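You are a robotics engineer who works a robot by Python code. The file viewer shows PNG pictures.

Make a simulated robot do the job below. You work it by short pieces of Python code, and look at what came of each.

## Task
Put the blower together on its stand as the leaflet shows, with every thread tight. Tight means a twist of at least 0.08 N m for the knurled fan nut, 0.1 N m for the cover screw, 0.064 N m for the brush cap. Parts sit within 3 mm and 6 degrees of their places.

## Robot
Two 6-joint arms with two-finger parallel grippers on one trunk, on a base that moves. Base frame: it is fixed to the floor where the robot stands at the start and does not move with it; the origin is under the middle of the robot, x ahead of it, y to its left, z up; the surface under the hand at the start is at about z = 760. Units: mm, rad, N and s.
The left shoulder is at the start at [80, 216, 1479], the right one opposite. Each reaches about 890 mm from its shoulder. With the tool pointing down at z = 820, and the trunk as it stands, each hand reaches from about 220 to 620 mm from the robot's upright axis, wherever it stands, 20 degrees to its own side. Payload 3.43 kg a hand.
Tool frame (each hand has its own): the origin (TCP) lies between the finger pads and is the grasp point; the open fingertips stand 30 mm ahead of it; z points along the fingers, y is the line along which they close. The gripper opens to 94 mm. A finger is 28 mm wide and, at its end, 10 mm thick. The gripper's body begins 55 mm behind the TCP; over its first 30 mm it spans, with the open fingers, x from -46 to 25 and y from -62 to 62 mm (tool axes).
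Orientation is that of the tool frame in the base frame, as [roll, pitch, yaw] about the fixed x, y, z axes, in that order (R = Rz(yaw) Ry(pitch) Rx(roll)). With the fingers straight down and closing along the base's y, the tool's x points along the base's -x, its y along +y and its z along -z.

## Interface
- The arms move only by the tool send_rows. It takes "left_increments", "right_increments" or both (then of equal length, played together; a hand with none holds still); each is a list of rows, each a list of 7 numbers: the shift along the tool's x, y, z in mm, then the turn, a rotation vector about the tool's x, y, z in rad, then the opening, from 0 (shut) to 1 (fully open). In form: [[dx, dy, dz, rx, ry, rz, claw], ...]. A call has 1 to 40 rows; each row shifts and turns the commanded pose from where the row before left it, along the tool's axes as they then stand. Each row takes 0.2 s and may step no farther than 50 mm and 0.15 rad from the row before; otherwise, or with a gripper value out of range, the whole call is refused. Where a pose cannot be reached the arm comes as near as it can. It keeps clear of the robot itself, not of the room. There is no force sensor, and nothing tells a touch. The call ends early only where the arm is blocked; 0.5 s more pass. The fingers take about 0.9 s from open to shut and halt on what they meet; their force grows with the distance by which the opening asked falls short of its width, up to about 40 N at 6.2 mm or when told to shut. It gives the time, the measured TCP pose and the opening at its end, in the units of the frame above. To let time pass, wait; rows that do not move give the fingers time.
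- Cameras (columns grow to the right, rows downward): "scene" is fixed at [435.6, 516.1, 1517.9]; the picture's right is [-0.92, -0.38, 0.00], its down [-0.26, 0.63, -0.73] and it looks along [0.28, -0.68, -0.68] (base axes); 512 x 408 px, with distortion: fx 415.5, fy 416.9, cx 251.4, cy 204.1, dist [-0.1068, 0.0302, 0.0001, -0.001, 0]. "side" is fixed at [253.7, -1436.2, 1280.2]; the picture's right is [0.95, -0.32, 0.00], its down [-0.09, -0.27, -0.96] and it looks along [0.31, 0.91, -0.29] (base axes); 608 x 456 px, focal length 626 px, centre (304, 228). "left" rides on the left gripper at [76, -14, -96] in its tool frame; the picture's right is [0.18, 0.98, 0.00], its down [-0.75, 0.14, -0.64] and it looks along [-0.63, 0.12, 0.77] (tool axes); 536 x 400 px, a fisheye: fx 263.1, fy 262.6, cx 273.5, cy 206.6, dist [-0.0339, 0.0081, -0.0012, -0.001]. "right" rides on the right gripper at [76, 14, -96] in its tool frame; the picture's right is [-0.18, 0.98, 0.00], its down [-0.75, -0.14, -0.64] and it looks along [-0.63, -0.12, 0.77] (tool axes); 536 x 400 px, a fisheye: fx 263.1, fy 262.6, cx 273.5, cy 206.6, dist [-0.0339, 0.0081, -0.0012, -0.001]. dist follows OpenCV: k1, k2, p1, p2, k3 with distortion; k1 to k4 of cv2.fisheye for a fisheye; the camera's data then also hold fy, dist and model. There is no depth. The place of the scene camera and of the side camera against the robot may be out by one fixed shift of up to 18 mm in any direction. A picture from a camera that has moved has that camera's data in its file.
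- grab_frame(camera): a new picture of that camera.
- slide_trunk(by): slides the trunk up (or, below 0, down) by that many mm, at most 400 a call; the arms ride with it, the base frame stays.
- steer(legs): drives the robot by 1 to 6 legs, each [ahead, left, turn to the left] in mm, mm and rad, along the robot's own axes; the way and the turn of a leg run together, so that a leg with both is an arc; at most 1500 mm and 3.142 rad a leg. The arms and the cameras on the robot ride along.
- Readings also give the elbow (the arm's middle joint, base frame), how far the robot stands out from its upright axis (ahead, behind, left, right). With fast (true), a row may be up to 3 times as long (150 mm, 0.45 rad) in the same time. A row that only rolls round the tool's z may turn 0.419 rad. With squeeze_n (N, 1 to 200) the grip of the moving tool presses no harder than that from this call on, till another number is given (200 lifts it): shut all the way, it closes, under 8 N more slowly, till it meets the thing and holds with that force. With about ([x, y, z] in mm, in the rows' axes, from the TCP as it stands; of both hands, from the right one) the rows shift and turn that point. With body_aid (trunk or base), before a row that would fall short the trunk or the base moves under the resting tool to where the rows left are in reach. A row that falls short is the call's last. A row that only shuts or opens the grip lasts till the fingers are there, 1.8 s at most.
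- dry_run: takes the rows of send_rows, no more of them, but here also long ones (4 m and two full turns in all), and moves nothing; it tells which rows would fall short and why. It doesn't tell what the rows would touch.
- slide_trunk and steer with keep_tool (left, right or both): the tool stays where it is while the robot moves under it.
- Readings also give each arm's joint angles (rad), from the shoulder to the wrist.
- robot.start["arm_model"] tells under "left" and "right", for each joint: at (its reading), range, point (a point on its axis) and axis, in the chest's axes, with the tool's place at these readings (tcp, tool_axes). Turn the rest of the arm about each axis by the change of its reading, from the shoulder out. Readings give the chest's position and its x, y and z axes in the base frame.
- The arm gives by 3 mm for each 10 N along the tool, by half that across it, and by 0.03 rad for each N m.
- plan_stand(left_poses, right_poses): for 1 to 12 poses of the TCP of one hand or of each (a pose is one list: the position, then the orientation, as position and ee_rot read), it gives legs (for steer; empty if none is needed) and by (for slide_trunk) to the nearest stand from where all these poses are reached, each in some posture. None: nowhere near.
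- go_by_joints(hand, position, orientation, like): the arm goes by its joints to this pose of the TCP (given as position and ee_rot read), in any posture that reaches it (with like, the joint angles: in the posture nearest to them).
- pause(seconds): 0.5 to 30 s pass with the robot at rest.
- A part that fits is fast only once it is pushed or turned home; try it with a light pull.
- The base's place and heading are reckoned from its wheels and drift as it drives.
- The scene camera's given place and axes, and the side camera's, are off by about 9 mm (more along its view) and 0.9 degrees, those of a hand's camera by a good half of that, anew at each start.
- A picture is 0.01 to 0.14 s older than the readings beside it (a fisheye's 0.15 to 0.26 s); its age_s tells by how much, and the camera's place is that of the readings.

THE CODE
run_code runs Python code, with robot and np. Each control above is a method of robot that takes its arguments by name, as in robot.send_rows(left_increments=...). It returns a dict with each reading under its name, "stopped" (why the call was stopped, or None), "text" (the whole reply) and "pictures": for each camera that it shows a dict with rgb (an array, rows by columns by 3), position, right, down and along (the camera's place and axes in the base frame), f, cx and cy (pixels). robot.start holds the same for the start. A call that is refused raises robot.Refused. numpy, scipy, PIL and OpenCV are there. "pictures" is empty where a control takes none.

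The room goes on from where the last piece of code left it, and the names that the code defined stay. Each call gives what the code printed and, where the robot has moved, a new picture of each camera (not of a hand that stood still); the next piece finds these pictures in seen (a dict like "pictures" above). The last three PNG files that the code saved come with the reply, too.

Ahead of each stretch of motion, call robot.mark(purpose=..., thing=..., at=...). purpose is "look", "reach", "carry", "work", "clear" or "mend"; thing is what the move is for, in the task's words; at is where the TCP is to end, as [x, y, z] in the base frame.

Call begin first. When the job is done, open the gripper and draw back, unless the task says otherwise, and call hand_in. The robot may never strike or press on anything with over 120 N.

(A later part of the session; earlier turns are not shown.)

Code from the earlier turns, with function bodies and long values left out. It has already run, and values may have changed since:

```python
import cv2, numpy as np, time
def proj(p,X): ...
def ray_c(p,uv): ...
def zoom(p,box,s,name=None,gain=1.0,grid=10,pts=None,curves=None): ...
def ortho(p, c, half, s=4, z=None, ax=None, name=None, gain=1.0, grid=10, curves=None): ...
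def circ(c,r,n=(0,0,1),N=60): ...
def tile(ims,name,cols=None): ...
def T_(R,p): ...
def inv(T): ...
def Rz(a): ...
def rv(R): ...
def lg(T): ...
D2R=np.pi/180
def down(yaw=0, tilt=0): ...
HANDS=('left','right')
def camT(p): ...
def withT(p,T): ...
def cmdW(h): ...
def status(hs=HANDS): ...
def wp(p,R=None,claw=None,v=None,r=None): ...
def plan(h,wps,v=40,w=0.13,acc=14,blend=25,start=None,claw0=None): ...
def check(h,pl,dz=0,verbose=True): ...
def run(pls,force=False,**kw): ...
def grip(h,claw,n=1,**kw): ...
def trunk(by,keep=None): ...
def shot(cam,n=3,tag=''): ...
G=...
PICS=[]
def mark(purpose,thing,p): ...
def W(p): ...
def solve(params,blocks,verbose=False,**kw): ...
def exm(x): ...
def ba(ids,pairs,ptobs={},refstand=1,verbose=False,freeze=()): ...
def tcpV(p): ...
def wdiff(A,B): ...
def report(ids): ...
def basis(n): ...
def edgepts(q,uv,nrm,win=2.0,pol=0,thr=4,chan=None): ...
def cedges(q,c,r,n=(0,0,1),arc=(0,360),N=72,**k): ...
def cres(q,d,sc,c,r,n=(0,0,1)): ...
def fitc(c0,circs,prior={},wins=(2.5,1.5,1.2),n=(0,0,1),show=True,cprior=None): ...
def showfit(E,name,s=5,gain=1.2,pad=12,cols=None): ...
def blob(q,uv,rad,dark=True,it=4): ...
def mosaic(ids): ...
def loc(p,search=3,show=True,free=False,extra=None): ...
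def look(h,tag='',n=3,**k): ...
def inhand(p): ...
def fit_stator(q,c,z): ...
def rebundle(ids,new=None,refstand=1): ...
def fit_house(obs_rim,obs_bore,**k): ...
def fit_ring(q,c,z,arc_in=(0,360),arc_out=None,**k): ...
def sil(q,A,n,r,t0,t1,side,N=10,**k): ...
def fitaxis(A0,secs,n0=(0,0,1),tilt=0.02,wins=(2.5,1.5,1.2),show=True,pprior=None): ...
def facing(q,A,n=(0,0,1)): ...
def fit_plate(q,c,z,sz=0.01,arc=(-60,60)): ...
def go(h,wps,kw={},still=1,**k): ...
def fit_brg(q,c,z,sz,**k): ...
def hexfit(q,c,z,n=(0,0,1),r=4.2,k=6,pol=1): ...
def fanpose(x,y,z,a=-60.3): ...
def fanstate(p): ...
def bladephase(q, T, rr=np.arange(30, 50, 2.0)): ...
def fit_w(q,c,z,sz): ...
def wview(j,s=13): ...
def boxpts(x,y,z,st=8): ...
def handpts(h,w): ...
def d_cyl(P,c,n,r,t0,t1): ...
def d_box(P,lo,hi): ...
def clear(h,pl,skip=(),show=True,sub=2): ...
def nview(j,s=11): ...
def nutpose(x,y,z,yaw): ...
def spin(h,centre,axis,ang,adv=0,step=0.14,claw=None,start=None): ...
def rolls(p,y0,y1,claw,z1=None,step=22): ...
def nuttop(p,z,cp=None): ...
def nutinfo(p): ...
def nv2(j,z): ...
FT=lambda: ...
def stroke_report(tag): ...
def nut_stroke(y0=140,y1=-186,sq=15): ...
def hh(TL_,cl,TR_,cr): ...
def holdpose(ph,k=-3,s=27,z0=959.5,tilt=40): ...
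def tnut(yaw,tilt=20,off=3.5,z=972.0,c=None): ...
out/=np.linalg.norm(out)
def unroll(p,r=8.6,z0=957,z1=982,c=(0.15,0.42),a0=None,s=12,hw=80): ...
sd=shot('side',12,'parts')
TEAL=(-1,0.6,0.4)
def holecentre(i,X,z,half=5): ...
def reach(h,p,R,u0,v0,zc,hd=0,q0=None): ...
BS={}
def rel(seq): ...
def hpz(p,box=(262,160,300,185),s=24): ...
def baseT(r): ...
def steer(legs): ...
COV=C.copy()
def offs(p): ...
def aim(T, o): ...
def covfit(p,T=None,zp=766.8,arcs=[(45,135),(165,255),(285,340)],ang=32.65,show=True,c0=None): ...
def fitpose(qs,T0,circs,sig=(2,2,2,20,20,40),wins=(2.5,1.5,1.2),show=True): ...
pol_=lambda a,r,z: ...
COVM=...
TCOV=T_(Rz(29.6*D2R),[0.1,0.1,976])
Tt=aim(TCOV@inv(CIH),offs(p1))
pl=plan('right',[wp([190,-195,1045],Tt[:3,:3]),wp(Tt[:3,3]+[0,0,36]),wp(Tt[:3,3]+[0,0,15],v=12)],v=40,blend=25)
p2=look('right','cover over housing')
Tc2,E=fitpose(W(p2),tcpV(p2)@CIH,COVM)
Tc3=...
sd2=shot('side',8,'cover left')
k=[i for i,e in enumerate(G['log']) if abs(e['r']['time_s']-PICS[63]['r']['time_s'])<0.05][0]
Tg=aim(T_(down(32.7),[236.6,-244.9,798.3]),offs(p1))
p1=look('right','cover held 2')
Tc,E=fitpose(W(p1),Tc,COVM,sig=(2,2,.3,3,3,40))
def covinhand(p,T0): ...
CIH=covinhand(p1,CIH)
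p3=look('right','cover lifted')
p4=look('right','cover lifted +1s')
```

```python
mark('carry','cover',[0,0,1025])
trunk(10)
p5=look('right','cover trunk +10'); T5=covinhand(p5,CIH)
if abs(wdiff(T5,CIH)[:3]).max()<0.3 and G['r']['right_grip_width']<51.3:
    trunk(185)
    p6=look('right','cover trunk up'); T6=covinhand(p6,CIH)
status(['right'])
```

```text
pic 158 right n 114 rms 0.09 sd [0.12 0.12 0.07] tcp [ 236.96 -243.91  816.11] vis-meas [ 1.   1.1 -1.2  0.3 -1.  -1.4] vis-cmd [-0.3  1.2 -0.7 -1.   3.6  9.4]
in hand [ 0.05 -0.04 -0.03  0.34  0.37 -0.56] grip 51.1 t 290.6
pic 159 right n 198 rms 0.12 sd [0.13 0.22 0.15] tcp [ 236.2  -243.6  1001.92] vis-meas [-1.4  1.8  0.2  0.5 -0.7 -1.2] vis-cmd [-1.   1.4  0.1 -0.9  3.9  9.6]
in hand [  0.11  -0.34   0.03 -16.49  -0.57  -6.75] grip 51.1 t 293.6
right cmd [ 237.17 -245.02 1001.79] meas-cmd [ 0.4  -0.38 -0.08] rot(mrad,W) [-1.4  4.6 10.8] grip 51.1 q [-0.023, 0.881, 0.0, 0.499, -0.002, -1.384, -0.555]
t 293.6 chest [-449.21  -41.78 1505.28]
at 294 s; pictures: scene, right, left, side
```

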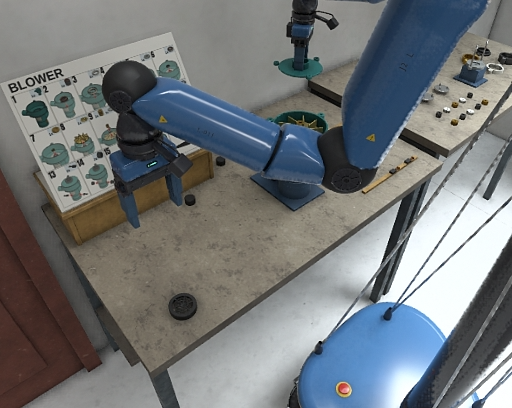

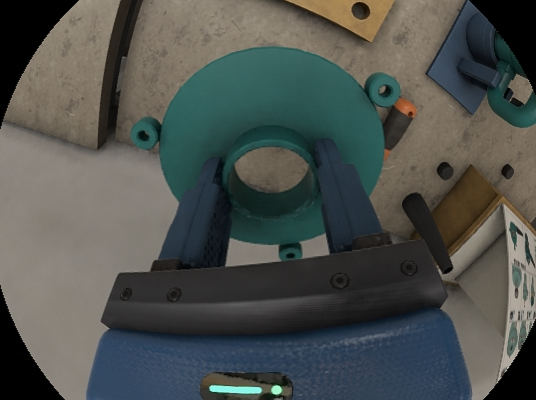

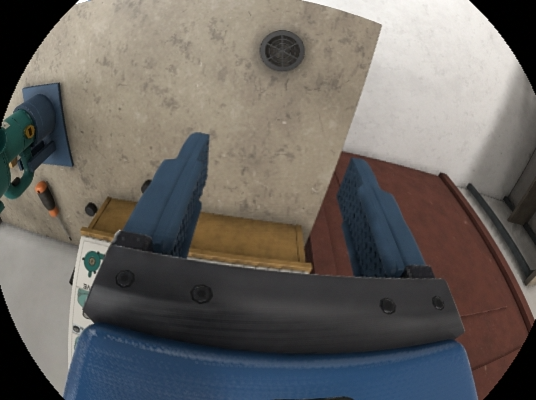

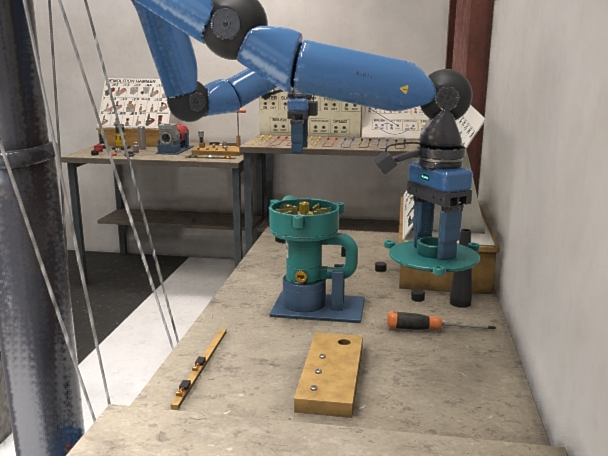

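```python
L_=G['log']
for a,b,c in zip(L_[:-2],L_[1:-1],L_[2:]):
    for h in HANDS:
        if a['claw'][h]>0.01 and b['claw'][h]==0:
            print(h,'t',a['r']['time_s'],'dur %.1f'%(b['r']['time_s']-a['r']['time_s']),'w',a['r'][h+'_grip_width'],'->',b['r'][h+'_grip_width'],'next',c['kind'],'%.1f'%(c['r']['time_s']-b['r']['time_s']),c['r'][h+'_grip_width'],[l for l in b['r']['text'].split('\n') if 'squeez' in l or 'grip ' in l])
print({k for e in L_ for k in e['r']})
print(robot.start['text'][:1500])
```

```text
left t 10.4 dur 1.3 w 68.0 -> 57.6 next rows 4.4 57.6 []
right t 27.1 dur 1.1 w 66.2 -> 57.0 next rows 3.6 57.0 []
right t 38.6 dur 0.8 w 18.9 -> 9.3 next rows 4.2 9.2 []
right t 55.3 dur 1.0 w 75.2 -> 65.7 next rows 3.4 65.7 []
left t 69.9 dur 1.5 w 34.6 -> 24.8 next rows 2.9 24.8 []
right t 87.6 dur 1.2 w 26.7 -> 16.6 next rows 3.3 16.5 []
left t 104.2 dur 0.8 w 9.0 -> 0.9 next rows 4.5 0.0 []
left t 117.4 dur 0.8 w 24.9 -> 20.5 next trunk 2.4 20.5 []
left t 135.2 dur 0.8 w 25.6 -> 19.1 next rows 1.1 19.1 []
left t 148.7 dur 0.8 w 27.0 -> 16.2 next rows 3.7 16.2 []
left t 163.5 dur 1.1 w 25.7 -> 16.7 next rows 4.3 16.7 []
left t 172.3 dur 1.7 w 24.9 -> 17.0 next rows 2.3 17.0 []
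left t 183.2 dur 1.5 w 23.2 -> 16.7 next rows 4.3 16.5 []
left t 193.3 dur 1.3 w 22.9 -> 16.7 next rows 2.5 16.7 []
left t 205.7 dur 2.1 w 22.3 -> 16.8 next rows 2.2 16.8 []
left t 226.7 dur 1.4 w 22.8 -> 16.4 next rows 0.5 16.4 []
right t 226.7 dur 1.4 w 9.0 -> 0.9 next rows 0.5 0.9 []
left t 233.8 dur 1.6 w 24.6 -> 17.1 next rows 1.7 16.6 []
left t 239.8 dur 1.2 w 25.6 -> 16.5 next rows 0.5 16.5 []
right t 239.8 dur 1.2 w 11.0 -> 0.7 next rows 0.5 0.7 []
left t 247.2 dur 1.4 w 24.6 -> 16.7 next rows 0.5 16.9 []
right t 270.6 dur 1.4 w 63.8 -> 51.5 next rows 0.5 51.6 []
right t 286.2 dur 1.2 w 64.0 -> 51.1 next rows 0.5 51.1 []
{'stands out', 'robot x, y, heading', 'right_grip_width', 'chest axes', "left joints allow a turn about the tool's z of", 'stopped', 'left_elbow', 'left_ee_rot', 'trunk travel left (down, up)', 'chest position', 'left_joint angles', "right joints allow a turn about the tool's z of", 'left_grip_width', 'text', 'right_elbow', 'right_ee_rot', 'right_joint angles', 'time_s', 'right_position', 'left_position'}
time_s: 0.0
left_position: [637.7, -12.1, 1160.2]
left_ee_rot: [3.14, 0.0, -3.141]
left_grip_width: 94.1
left_joint angles: [-0.387, 0.853, 0.0, 1.141, 0.0, -1.995, 0.387]
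left_elbow: [355.3, 101.8, 1267.0]
right_position: [375.8, -425.3, 999.3]
right_ee_rot: [-3.141, 0.001, -3.141]
right_grip_width: 93.9
right_joint angles: [0.616, 0.045, 0.0, 1.915, 0.0, -1.962, -0.616]
right_elbow: [122.7, -245.4, 1117.8]
trunk travel left (down, up): [-810.0, 30.0]
robot x, y, heading: [0.6, 1.9, -0.004]
stands out: [689.0, 332.0, 307.0, 487.0]
chest position: [-0.1, 0.6, 1477.9]
chest axes: [[1.0, 0.0, -0.0002], [0.0, 1.0, 0.0001], [0.0002, -0.0001, 1.0]]
at 294 s; pictures: none, as the robot has not moved
```

```python
import linecache
o=np.array([-2.0,-0.3,0.2,-0.3,5,8.5])
Tt=aim(TCOV@inv(CIH),o); print(Tt[:3,3])
pl=plan('right',[wp([190,-195,1045],Tt[:3,:3]),wp(Tt[:3,3]+[0,0,36]),wp(Tt[:3,3]+[0,0,11],v=12)],v=40,blend=25); assert check('right',pl)
run({'right':pl+[pl[-1]]*2}); status(['right'])
p2=look('right','cover over housing')
print('by hand pose',wdiff(tcpV(p2)@CIH,TCOV)); covinhand(p2,CIH)
zoom(p2,(110,20,430,280),5,'b.png',gain=1.5,grid=0,curves=[proj(W(p2),circ(BS[b]*[1,1,0]+[0,0,973],8.5)) for b in BS])
```

```text
[   2.82    0.91 1008.44]
right rows 14 worst margin,joint,row (np.float64(0.076), 5, 10) err 0.0 end q [-0.61  0.29  0.    1.57 -0.01 -1.86  0.1 ]
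right cmd [   2.82    0.91 1019.44] meas-cmd [-0.48 -1.63  0.07] rot(mrad,W) [-2.9  2.2  7.3] grip 51.1 q [-0.609, 0.288, 0.0, 1.576, -0.009, -1.868, 0.091]
t 297.1 chest [-449.57  -41.74 1505.38]
pic 160 right n 425 rms 0.08 sd [0.07 0.1  0.04] tcp [   1.49    0.44 1020.46] vis-meas [-0.9  1.2  1.   0.1  0.7 -0.1] vis-cmd [-1.3 -0.5  1.  -2.8  2.9  7.2]
by hand pose [ 0.73 -0.25 11.83 -2.5  -2.14 -1.3 ]
in hand [-0.15 -0.21  0.17 -4.33  0.54 -1.71] grip 51.1 t 297.1
at 297 s; pictures: scene, right, side, b.png
```

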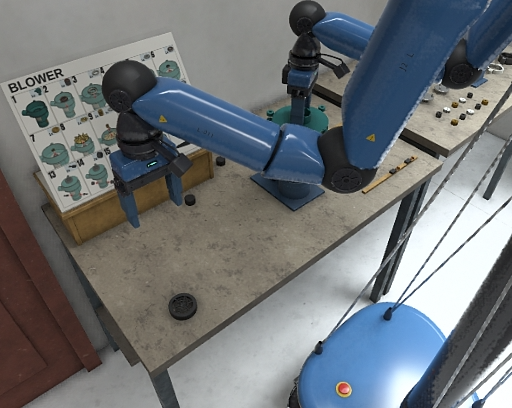

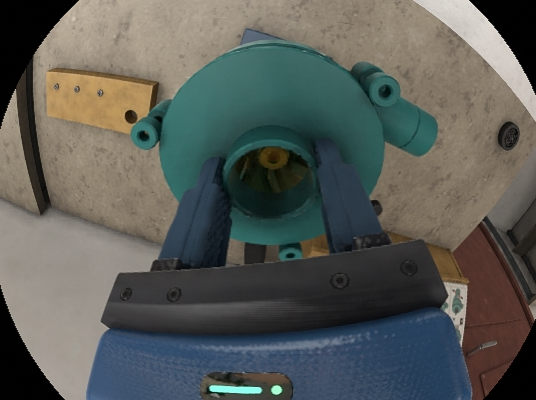

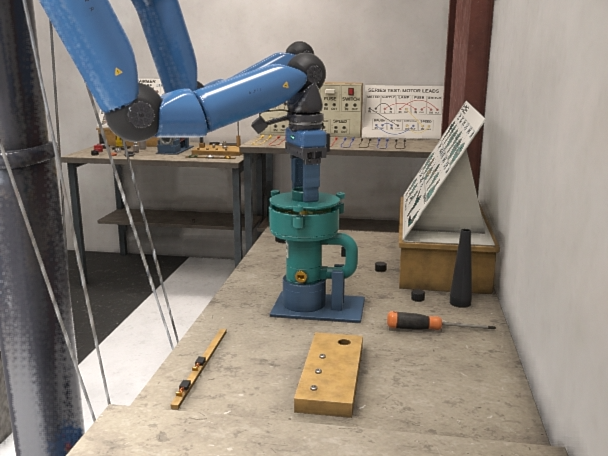

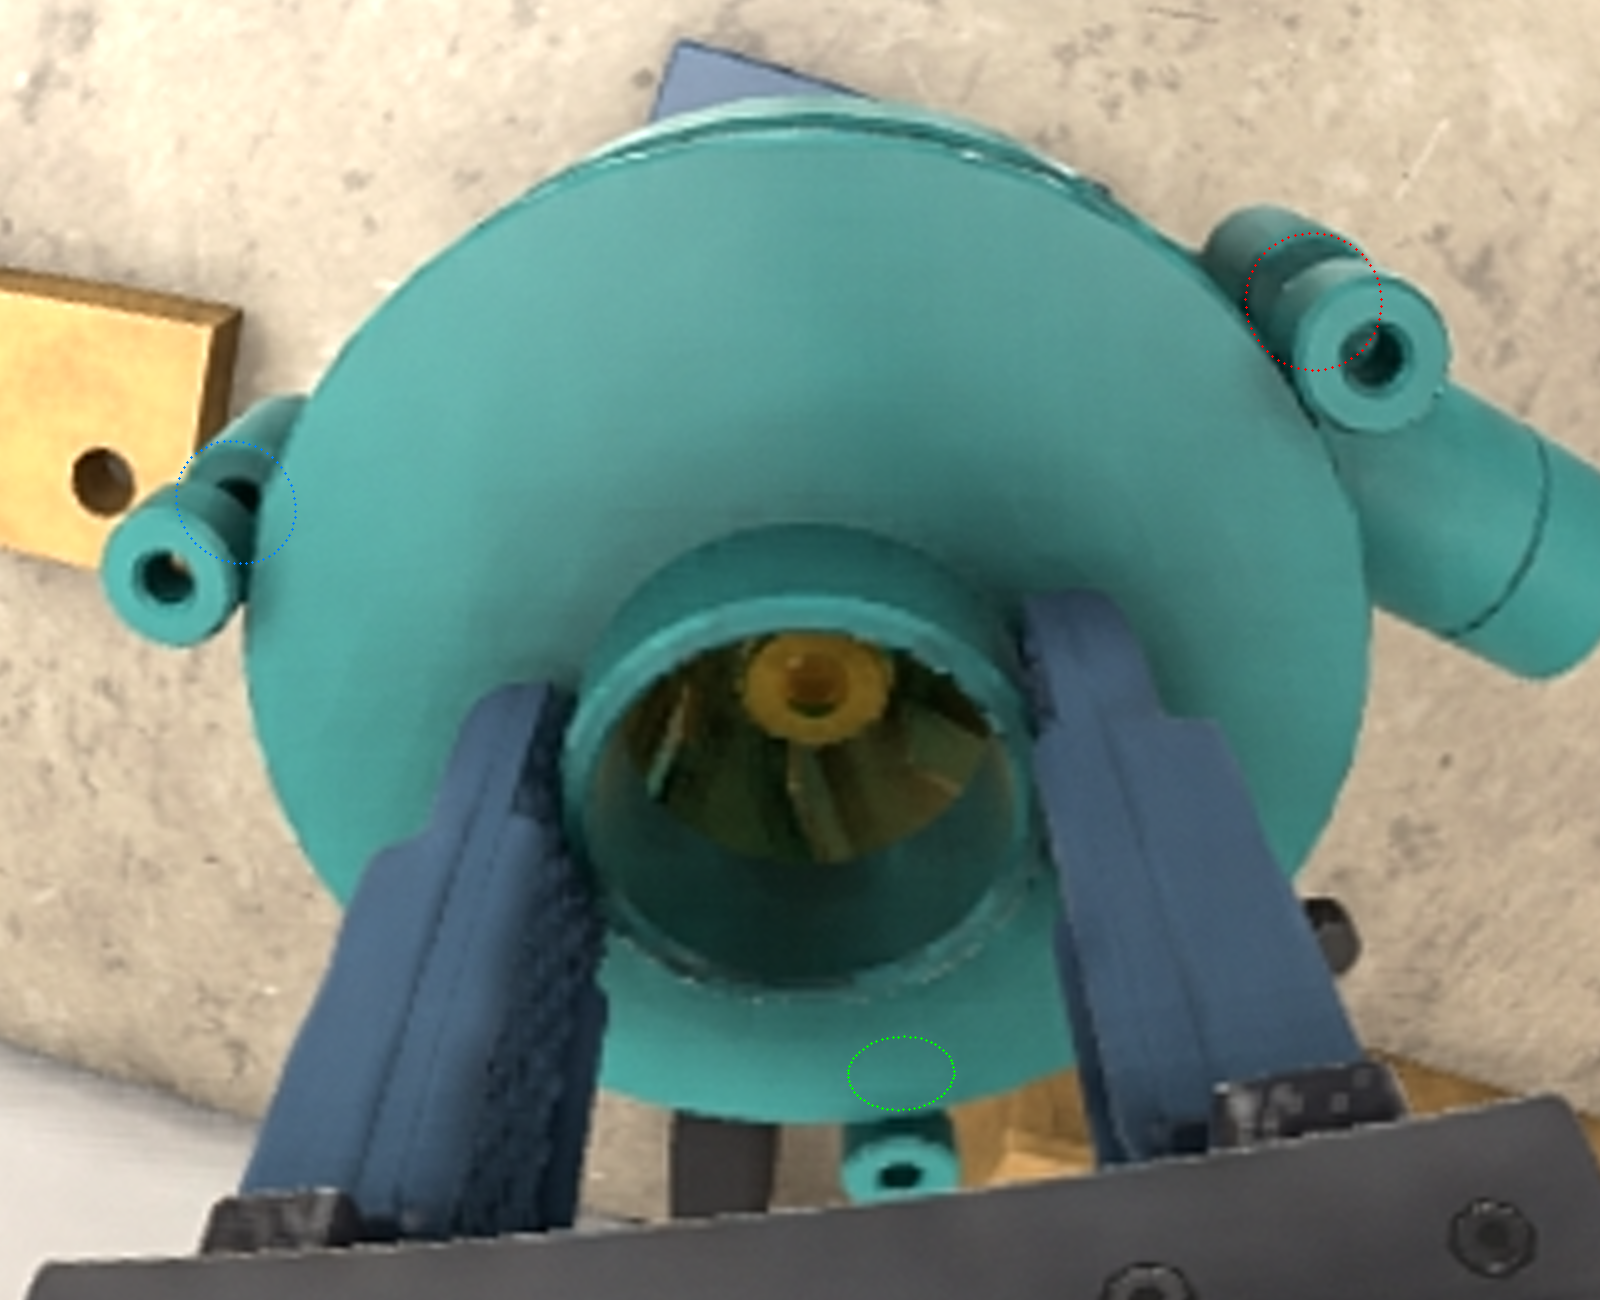

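```python
HM=[((0,0,0),64.3,[(100,260),(-80,-30),(30,80)],1,None)]+[(pol_(a,76,0.0),3.45,(0,360),1,None) for a in (120,240)]
Th,E=fitpose(W(153),T_(Rz(29.6*D2R),[0.1,0.1,972.6]),HM,sig=(2,2,2,2,2,20)); print(np.degrees(rv(Th[:3,:3])))
showfit(E,'a.png',s=6,gain=1.4)
```

```text
pose [ -0.32   0.19 972.17] dx [-0.32  0.29 -0.43 -1.38  6.47  2.92] sd [0.03 0.04 0.07 1.55 1.25 0.66] [(49, 0.31), (36, 0.26), (35, 0.37)]
[-0.17  0.34 29.77]
at 297 s; pictures: a.png
```

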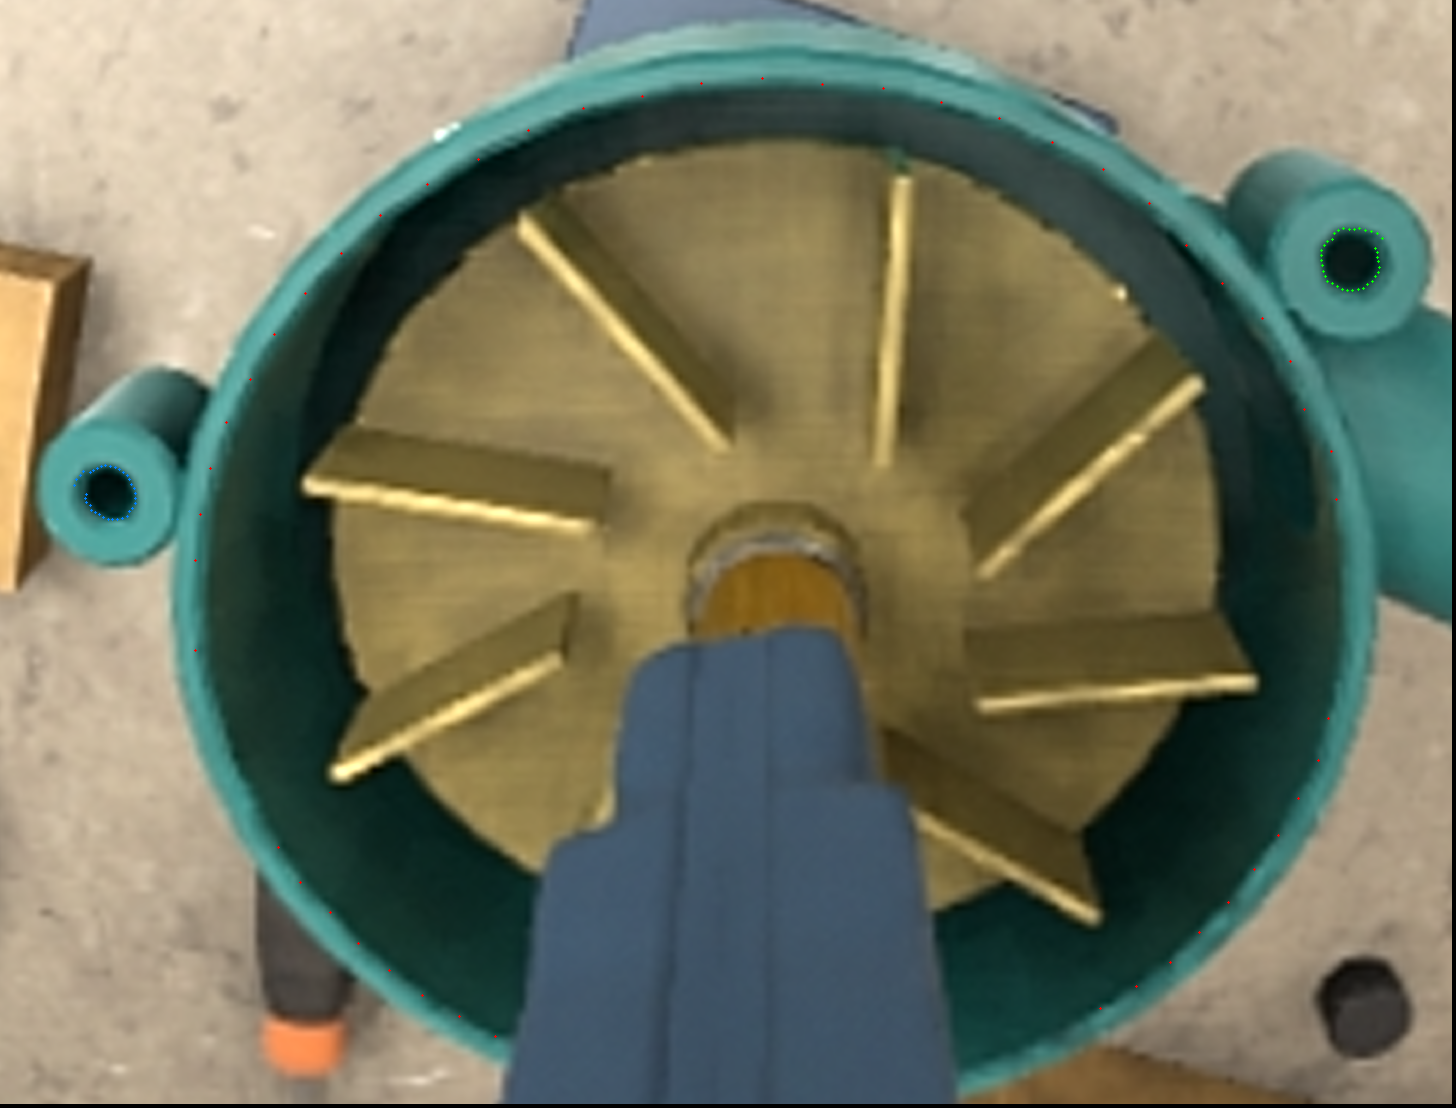

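```python
TCOV=T_(Rz(29.7*D2R),[-0.15,0.15,975.3])
Tt=aim(TCOV@inv(CIH),offs(p2)*[1,1,0.5,1,1,1])
mark('carry','cover',Tt[:3,3])
go('right',[wp(Tt[:3,3]+[0,0,6],Tt[:3,:3],v=5),wp(Tt[:3,3],v=2.5)],still=2,blend=2); status(['right'])
p3=look('right','cover down')
print('by hand pose',wdiff(tcpV(p3)@CIH,TCOV)); covinhand(p3,CIH)
sd3=shot('side',8,'cover down')
tile([zoom(p3,(120,20,420,200),5,gain=1.5,grid=0),zoom(sd3,(260,175,355,240),12,gain=1.3,grid=0)],'b.png',1)
```

```text
right cmd [   1.91    1.13 1007.43] meas-cmd [-0.51 -1.34  1.98] rot(mrad,W) [1.6 6.3 3.2] grip 51.1 q [-0.607, 0.281, 0.0, 1.553, 0.0, -1.836, 0.091]
t 298.4 chest [-449.78  -42.19 1504.88]
pic 161 right n 432 rms 0.09 sd [0.07 0.1  0.04] tcp [  -0.09    1.08 1009.33] vis-meas [-1.5  1.3 -0.1 -2.  -2.7  1.2] vis-cmd [-2.  -0.   1.9 -0.4  3.6  4.4]
by hand pose [-0.69  0.51  1.39  2.45  0.7  -2.81]
in hand [-0.1  -0.12  0.1  -1.74  1.03 -0.6 ] grip 51.1 t 298.4
at 298 s; pictures: scene, right, side, b.png
```

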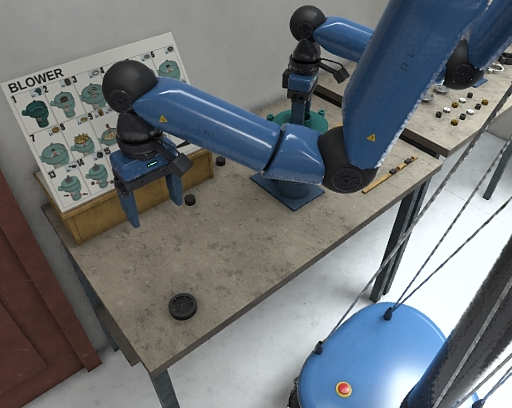

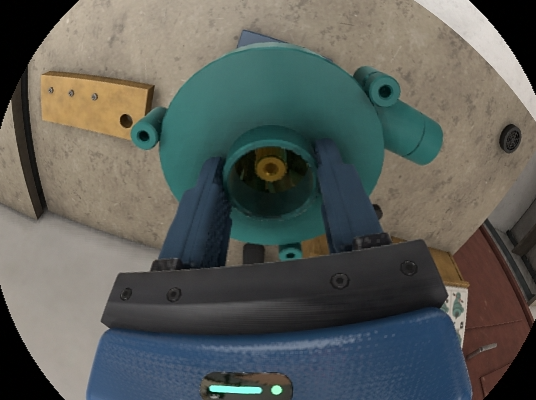

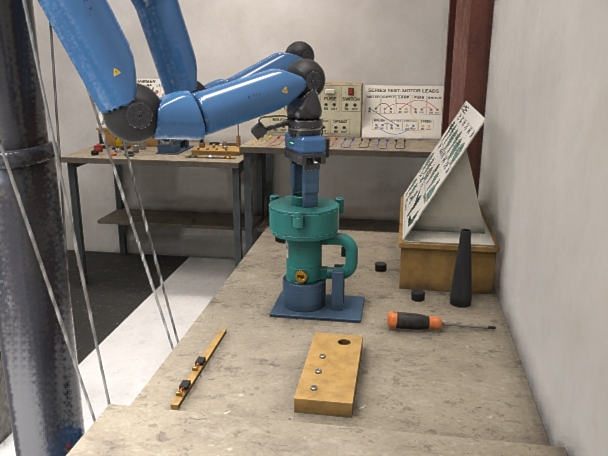

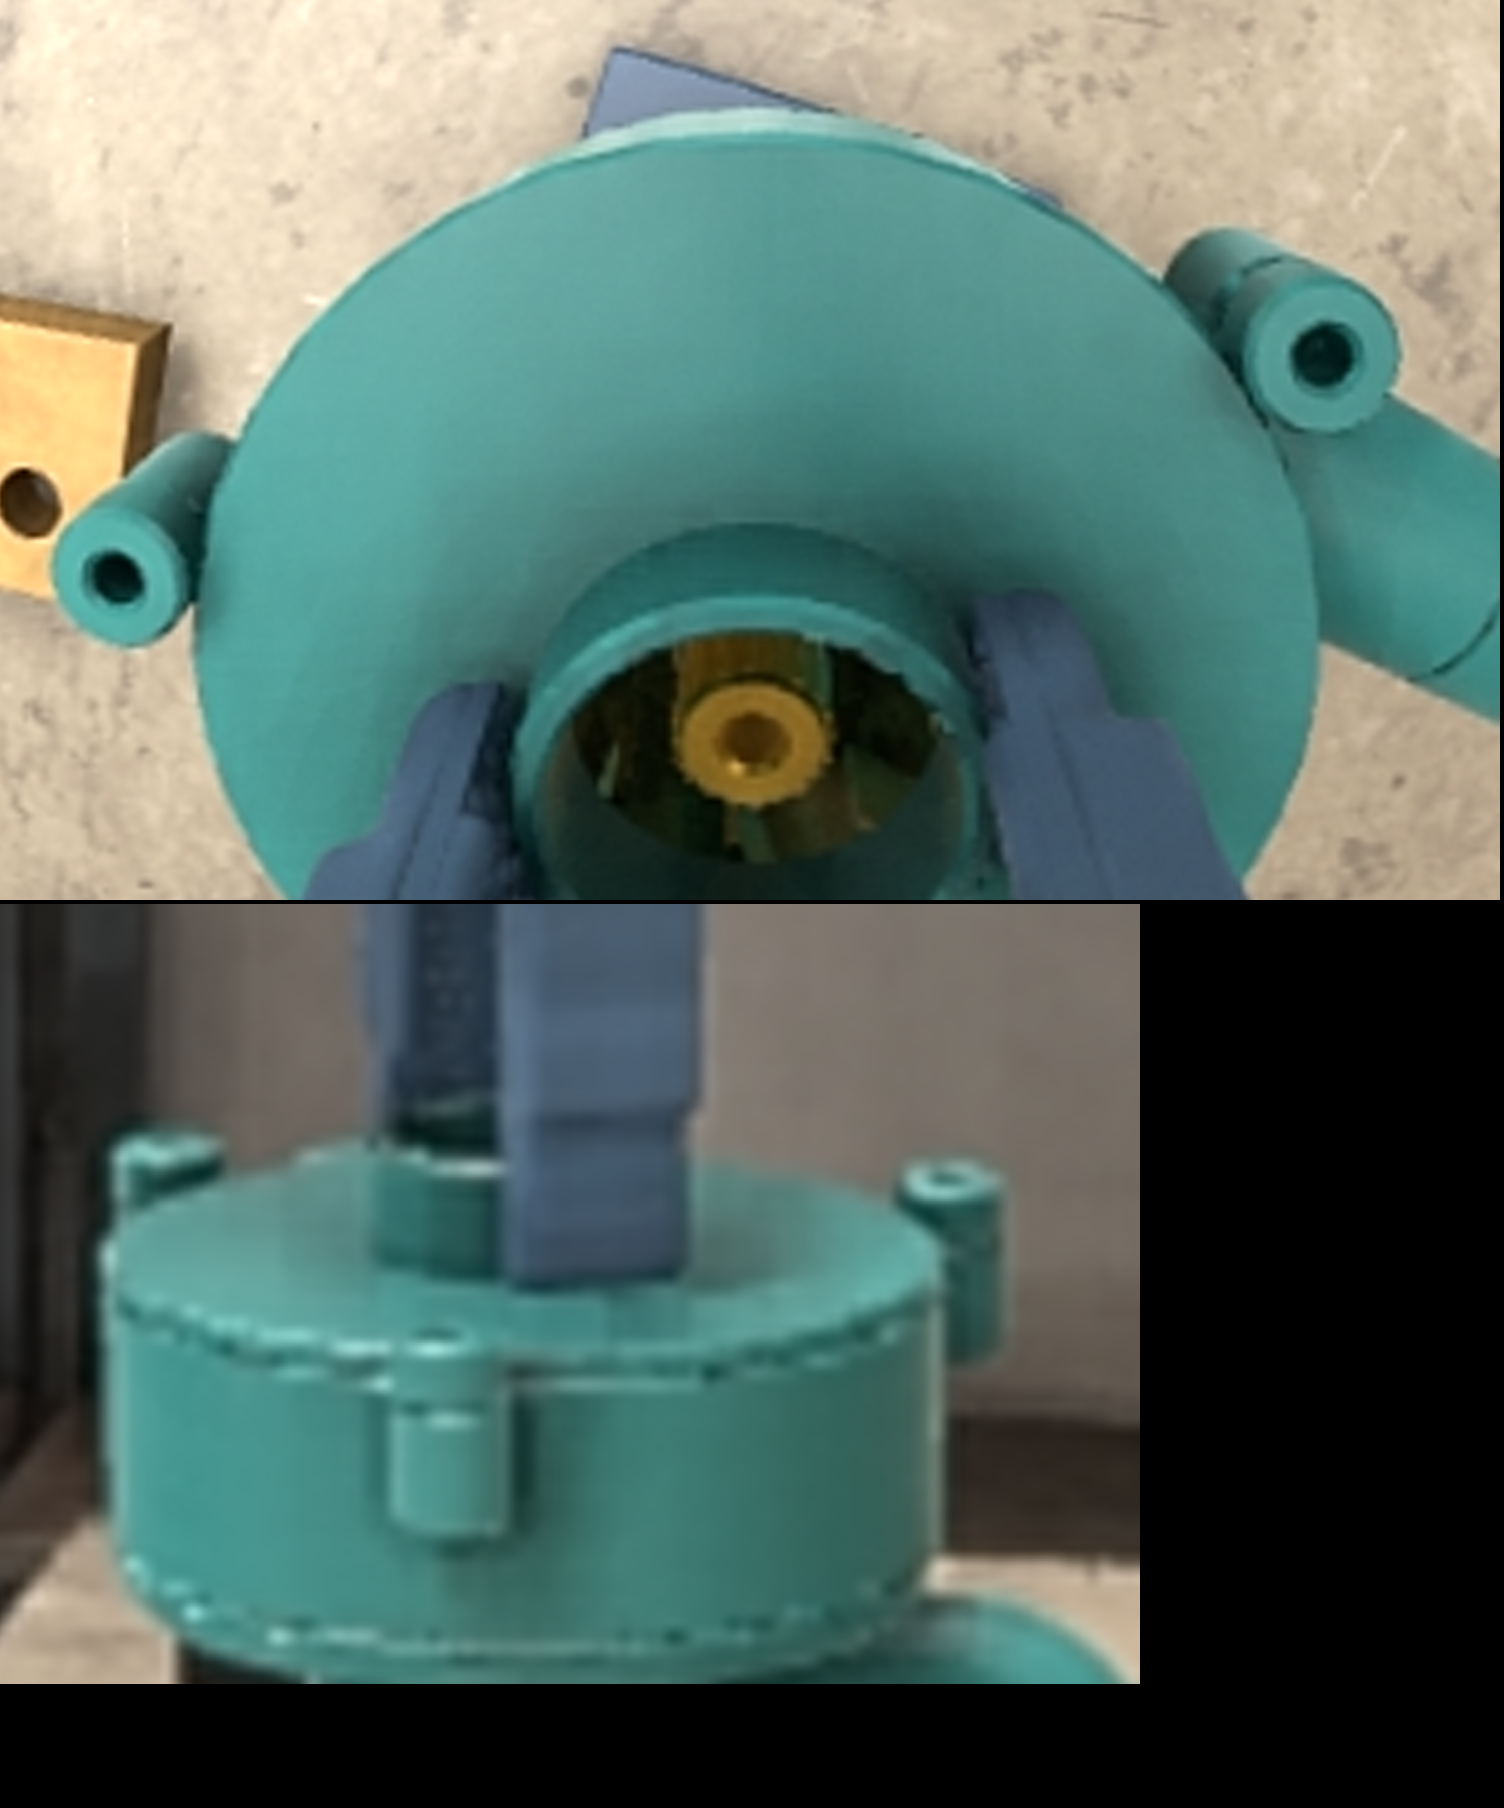

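```python
T=cmdW('right'); T2=T_(Rz(0.002)@T[:3,:3],T[:3,3]+[0.5,-0.4,-4])
mark('work','cover (press home)',T2[:3,3])
go('right',[wp(T2[:3,3],T2[:3,:3],v=2)],still=2); status(['right'])
p4=look('right','cover pressed')
print('by hand pose',wdiff(tcpV(p4)@CIH,TCOV)); Ti=covinhand(p4,CIH); print(wdiff(tcpV(p4)@Ti,TCOV))
sd3=shot('side',8,'cover pressed')
tile([zoom(p4,(120,20,420,200),5,gain=1.5,grid=0),zoom(sd3,(260,175,355,240),12,gain=1.3,grid=0)],'b.png',1)
```

```text
right cmd [   2.41    0.73 1003.43] meas-cmd [-0.92 -0.89  5.98] rot(mrad,W) [1.6 6.3 1.2] grip 51.1 q [-0.607, 0.283, 0.0, 1.548, 0.002, -1.834, 0.091]
t 299.5 chest [-451.94  -41.74 1505.68]
pic 163 right n 432 rms 0.09 sd [0.07 0.1  0.04] tcp [   0.08    1.03 1009.1 ] vis-meas [-1.4  1.2 -0.3  1.3 -1.1  1.7] vis-cmd [-2.3  0.3  5.7  2.9  5.2  2.9]
by hand pose [-0.57  0.55  1.17  5.72  2.31 -2.31]
in hand [-0.06 -0.11  0.06 -2.94  1.22 -1.13] grip 51.1 t 299.5
[-0.46  0.49  1.11  7.68  4.83 -1.19]
at 300 s; pictures: scene, side, b.png
```

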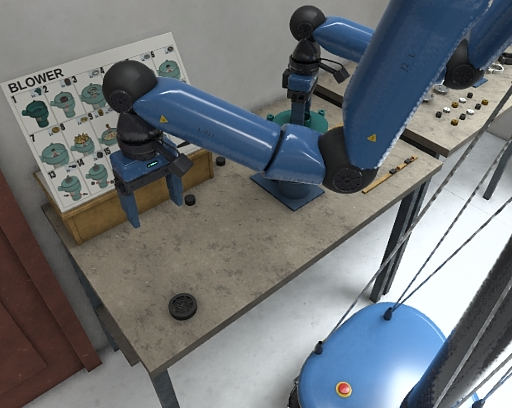

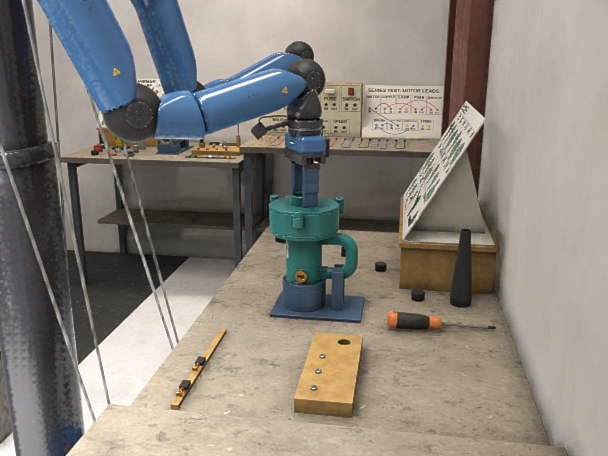

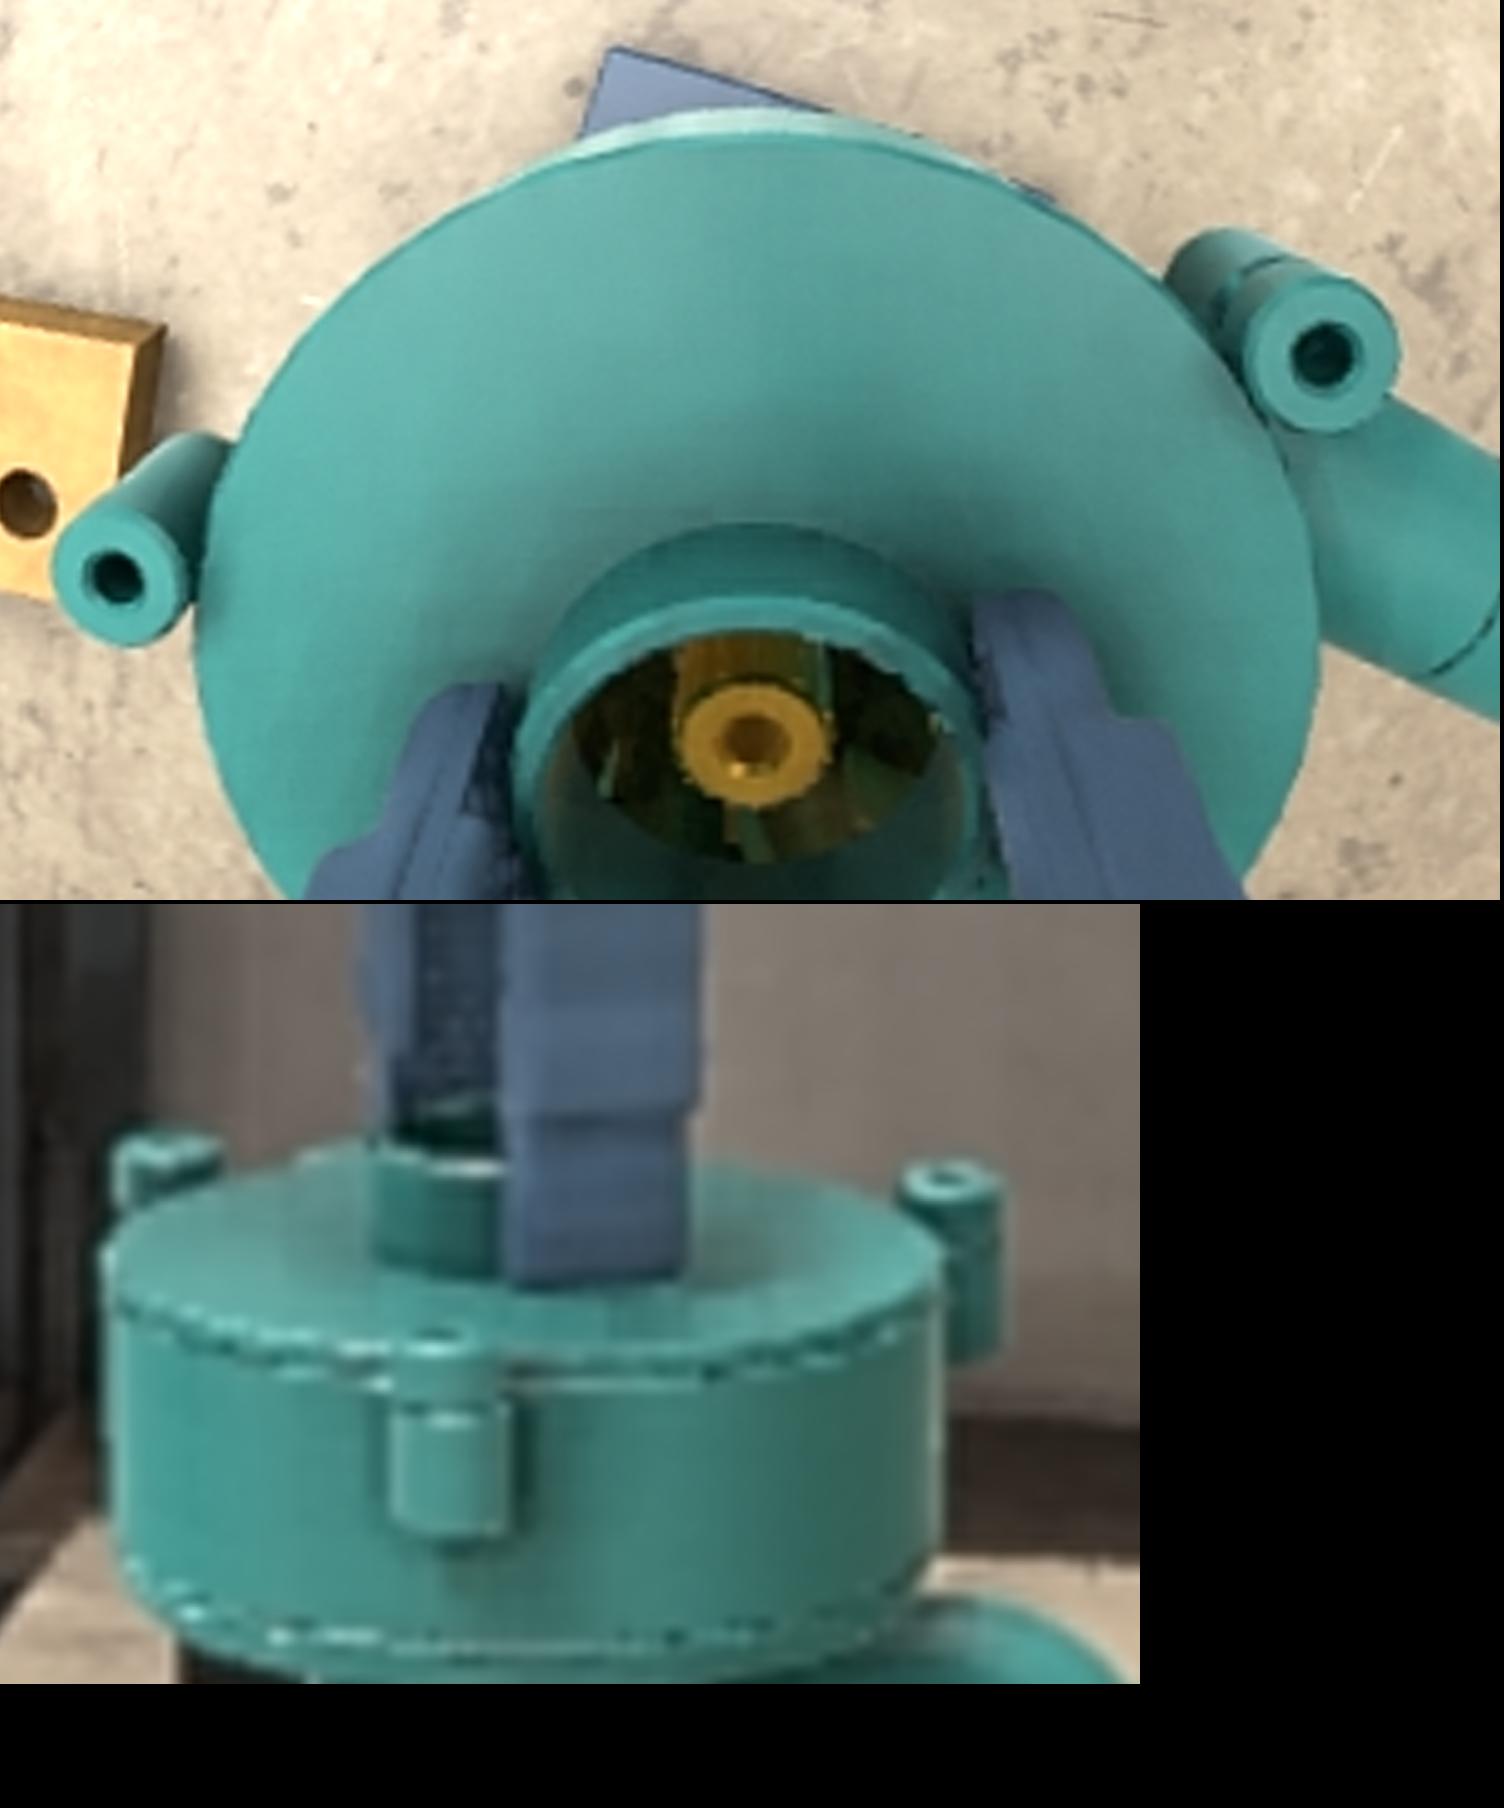

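```python
for sq in (28,22,14):
    grip('right',0,5,squeeze_n=sq)
    p=look('right','cover squeeze %d'%sq,show=False); Ti=covinhand(p,CIH); print(sq,'offset',offs(p).round(1))
    if offs(p)[2]<4.5: break
```

```text
in hand [-0.08 -0.06  0.07 -0.79  1.64 -0.57] grip 51.2 t 300.6
28 offset [-2.4  0.3  5.7  3.1  4.8  3. ]
in hand [-0.07 -0.05  0.05 -1.14  2.09 -0.72] grip 51.2 t 301.7
22 offset [-2.3  0.3  5.7  3.1  4.6  3. ]
in hand [-0.05 -0.01  0.03  1.24  2.74  0.17] grip 51.3 t 302.8
14 offset [-2.3  0.3  5.6  2.9  3.2  3. ]
at 303 s; pictures: scene, side
```

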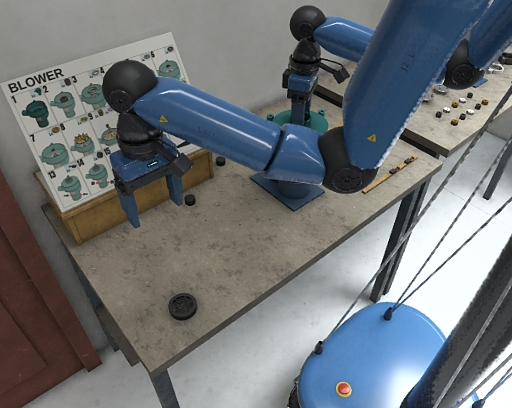

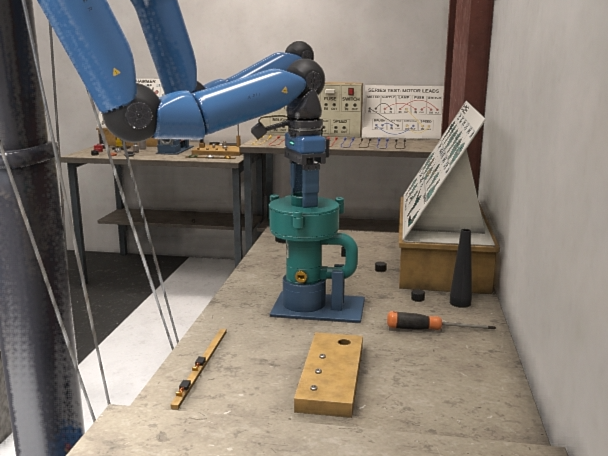

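```python
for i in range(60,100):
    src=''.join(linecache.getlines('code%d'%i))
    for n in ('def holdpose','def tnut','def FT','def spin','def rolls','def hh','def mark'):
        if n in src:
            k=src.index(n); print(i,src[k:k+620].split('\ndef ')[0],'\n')
Tb=holdpose(-9.5,s=23.5,z0=960)
ln=np.array([Tb[:3,3]*[1,1,0]+[0,0,966.3]-out*s for s in np.linspace(-5,40,30)])
ortho(W(153),[0,0,966.3],70,6,name='a.png',gain=1.5,curves=[ln])
ortho(W(153),[-40,-190,760],(130,130),4,name='b.png',gain=1.3,grid=20,curves=[circ([-42,-178,760],68)])
```

```text
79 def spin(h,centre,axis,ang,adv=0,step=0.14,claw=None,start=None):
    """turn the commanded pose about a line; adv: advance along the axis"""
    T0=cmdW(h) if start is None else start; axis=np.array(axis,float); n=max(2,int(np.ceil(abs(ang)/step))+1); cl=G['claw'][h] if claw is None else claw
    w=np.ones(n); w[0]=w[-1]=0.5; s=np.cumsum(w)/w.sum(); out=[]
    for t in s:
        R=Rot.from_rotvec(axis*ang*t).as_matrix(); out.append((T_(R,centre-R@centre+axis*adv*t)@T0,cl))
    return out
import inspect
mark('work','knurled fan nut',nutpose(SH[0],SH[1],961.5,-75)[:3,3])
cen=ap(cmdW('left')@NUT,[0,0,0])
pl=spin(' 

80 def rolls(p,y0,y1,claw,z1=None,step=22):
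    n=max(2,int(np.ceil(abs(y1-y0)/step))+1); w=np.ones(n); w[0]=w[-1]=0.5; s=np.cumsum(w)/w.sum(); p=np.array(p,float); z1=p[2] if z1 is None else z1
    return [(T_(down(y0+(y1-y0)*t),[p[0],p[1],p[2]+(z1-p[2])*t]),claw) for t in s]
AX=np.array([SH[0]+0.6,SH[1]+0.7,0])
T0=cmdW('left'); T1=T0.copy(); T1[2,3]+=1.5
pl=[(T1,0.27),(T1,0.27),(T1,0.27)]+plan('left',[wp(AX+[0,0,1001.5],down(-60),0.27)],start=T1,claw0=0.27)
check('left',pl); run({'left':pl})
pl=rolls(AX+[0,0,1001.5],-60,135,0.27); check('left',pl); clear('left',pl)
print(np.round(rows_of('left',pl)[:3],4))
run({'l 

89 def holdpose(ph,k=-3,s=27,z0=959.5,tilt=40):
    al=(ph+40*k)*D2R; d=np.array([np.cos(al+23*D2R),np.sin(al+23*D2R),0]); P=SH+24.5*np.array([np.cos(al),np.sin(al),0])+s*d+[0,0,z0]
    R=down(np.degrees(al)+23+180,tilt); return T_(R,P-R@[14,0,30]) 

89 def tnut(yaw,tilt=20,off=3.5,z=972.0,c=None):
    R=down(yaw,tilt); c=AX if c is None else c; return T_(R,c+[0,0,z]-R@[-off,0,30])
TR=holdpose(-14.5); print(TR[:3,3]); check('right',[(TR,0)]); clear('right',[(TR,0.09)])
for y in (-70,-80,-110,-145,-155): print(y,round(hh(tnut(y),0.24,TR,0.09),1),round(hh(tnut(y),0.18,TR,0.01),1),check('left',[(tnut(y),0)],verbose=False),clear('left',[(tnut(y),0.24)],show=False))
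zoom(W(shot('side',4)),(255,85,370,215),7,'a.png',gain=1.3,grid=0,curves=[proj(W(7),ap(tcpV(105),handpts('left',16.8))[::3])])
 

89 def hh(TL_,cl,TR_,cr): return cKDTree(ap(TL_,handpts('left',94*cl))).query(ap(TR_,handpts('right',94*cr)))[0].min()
at 303 s; pictures: a.png, b.png
```

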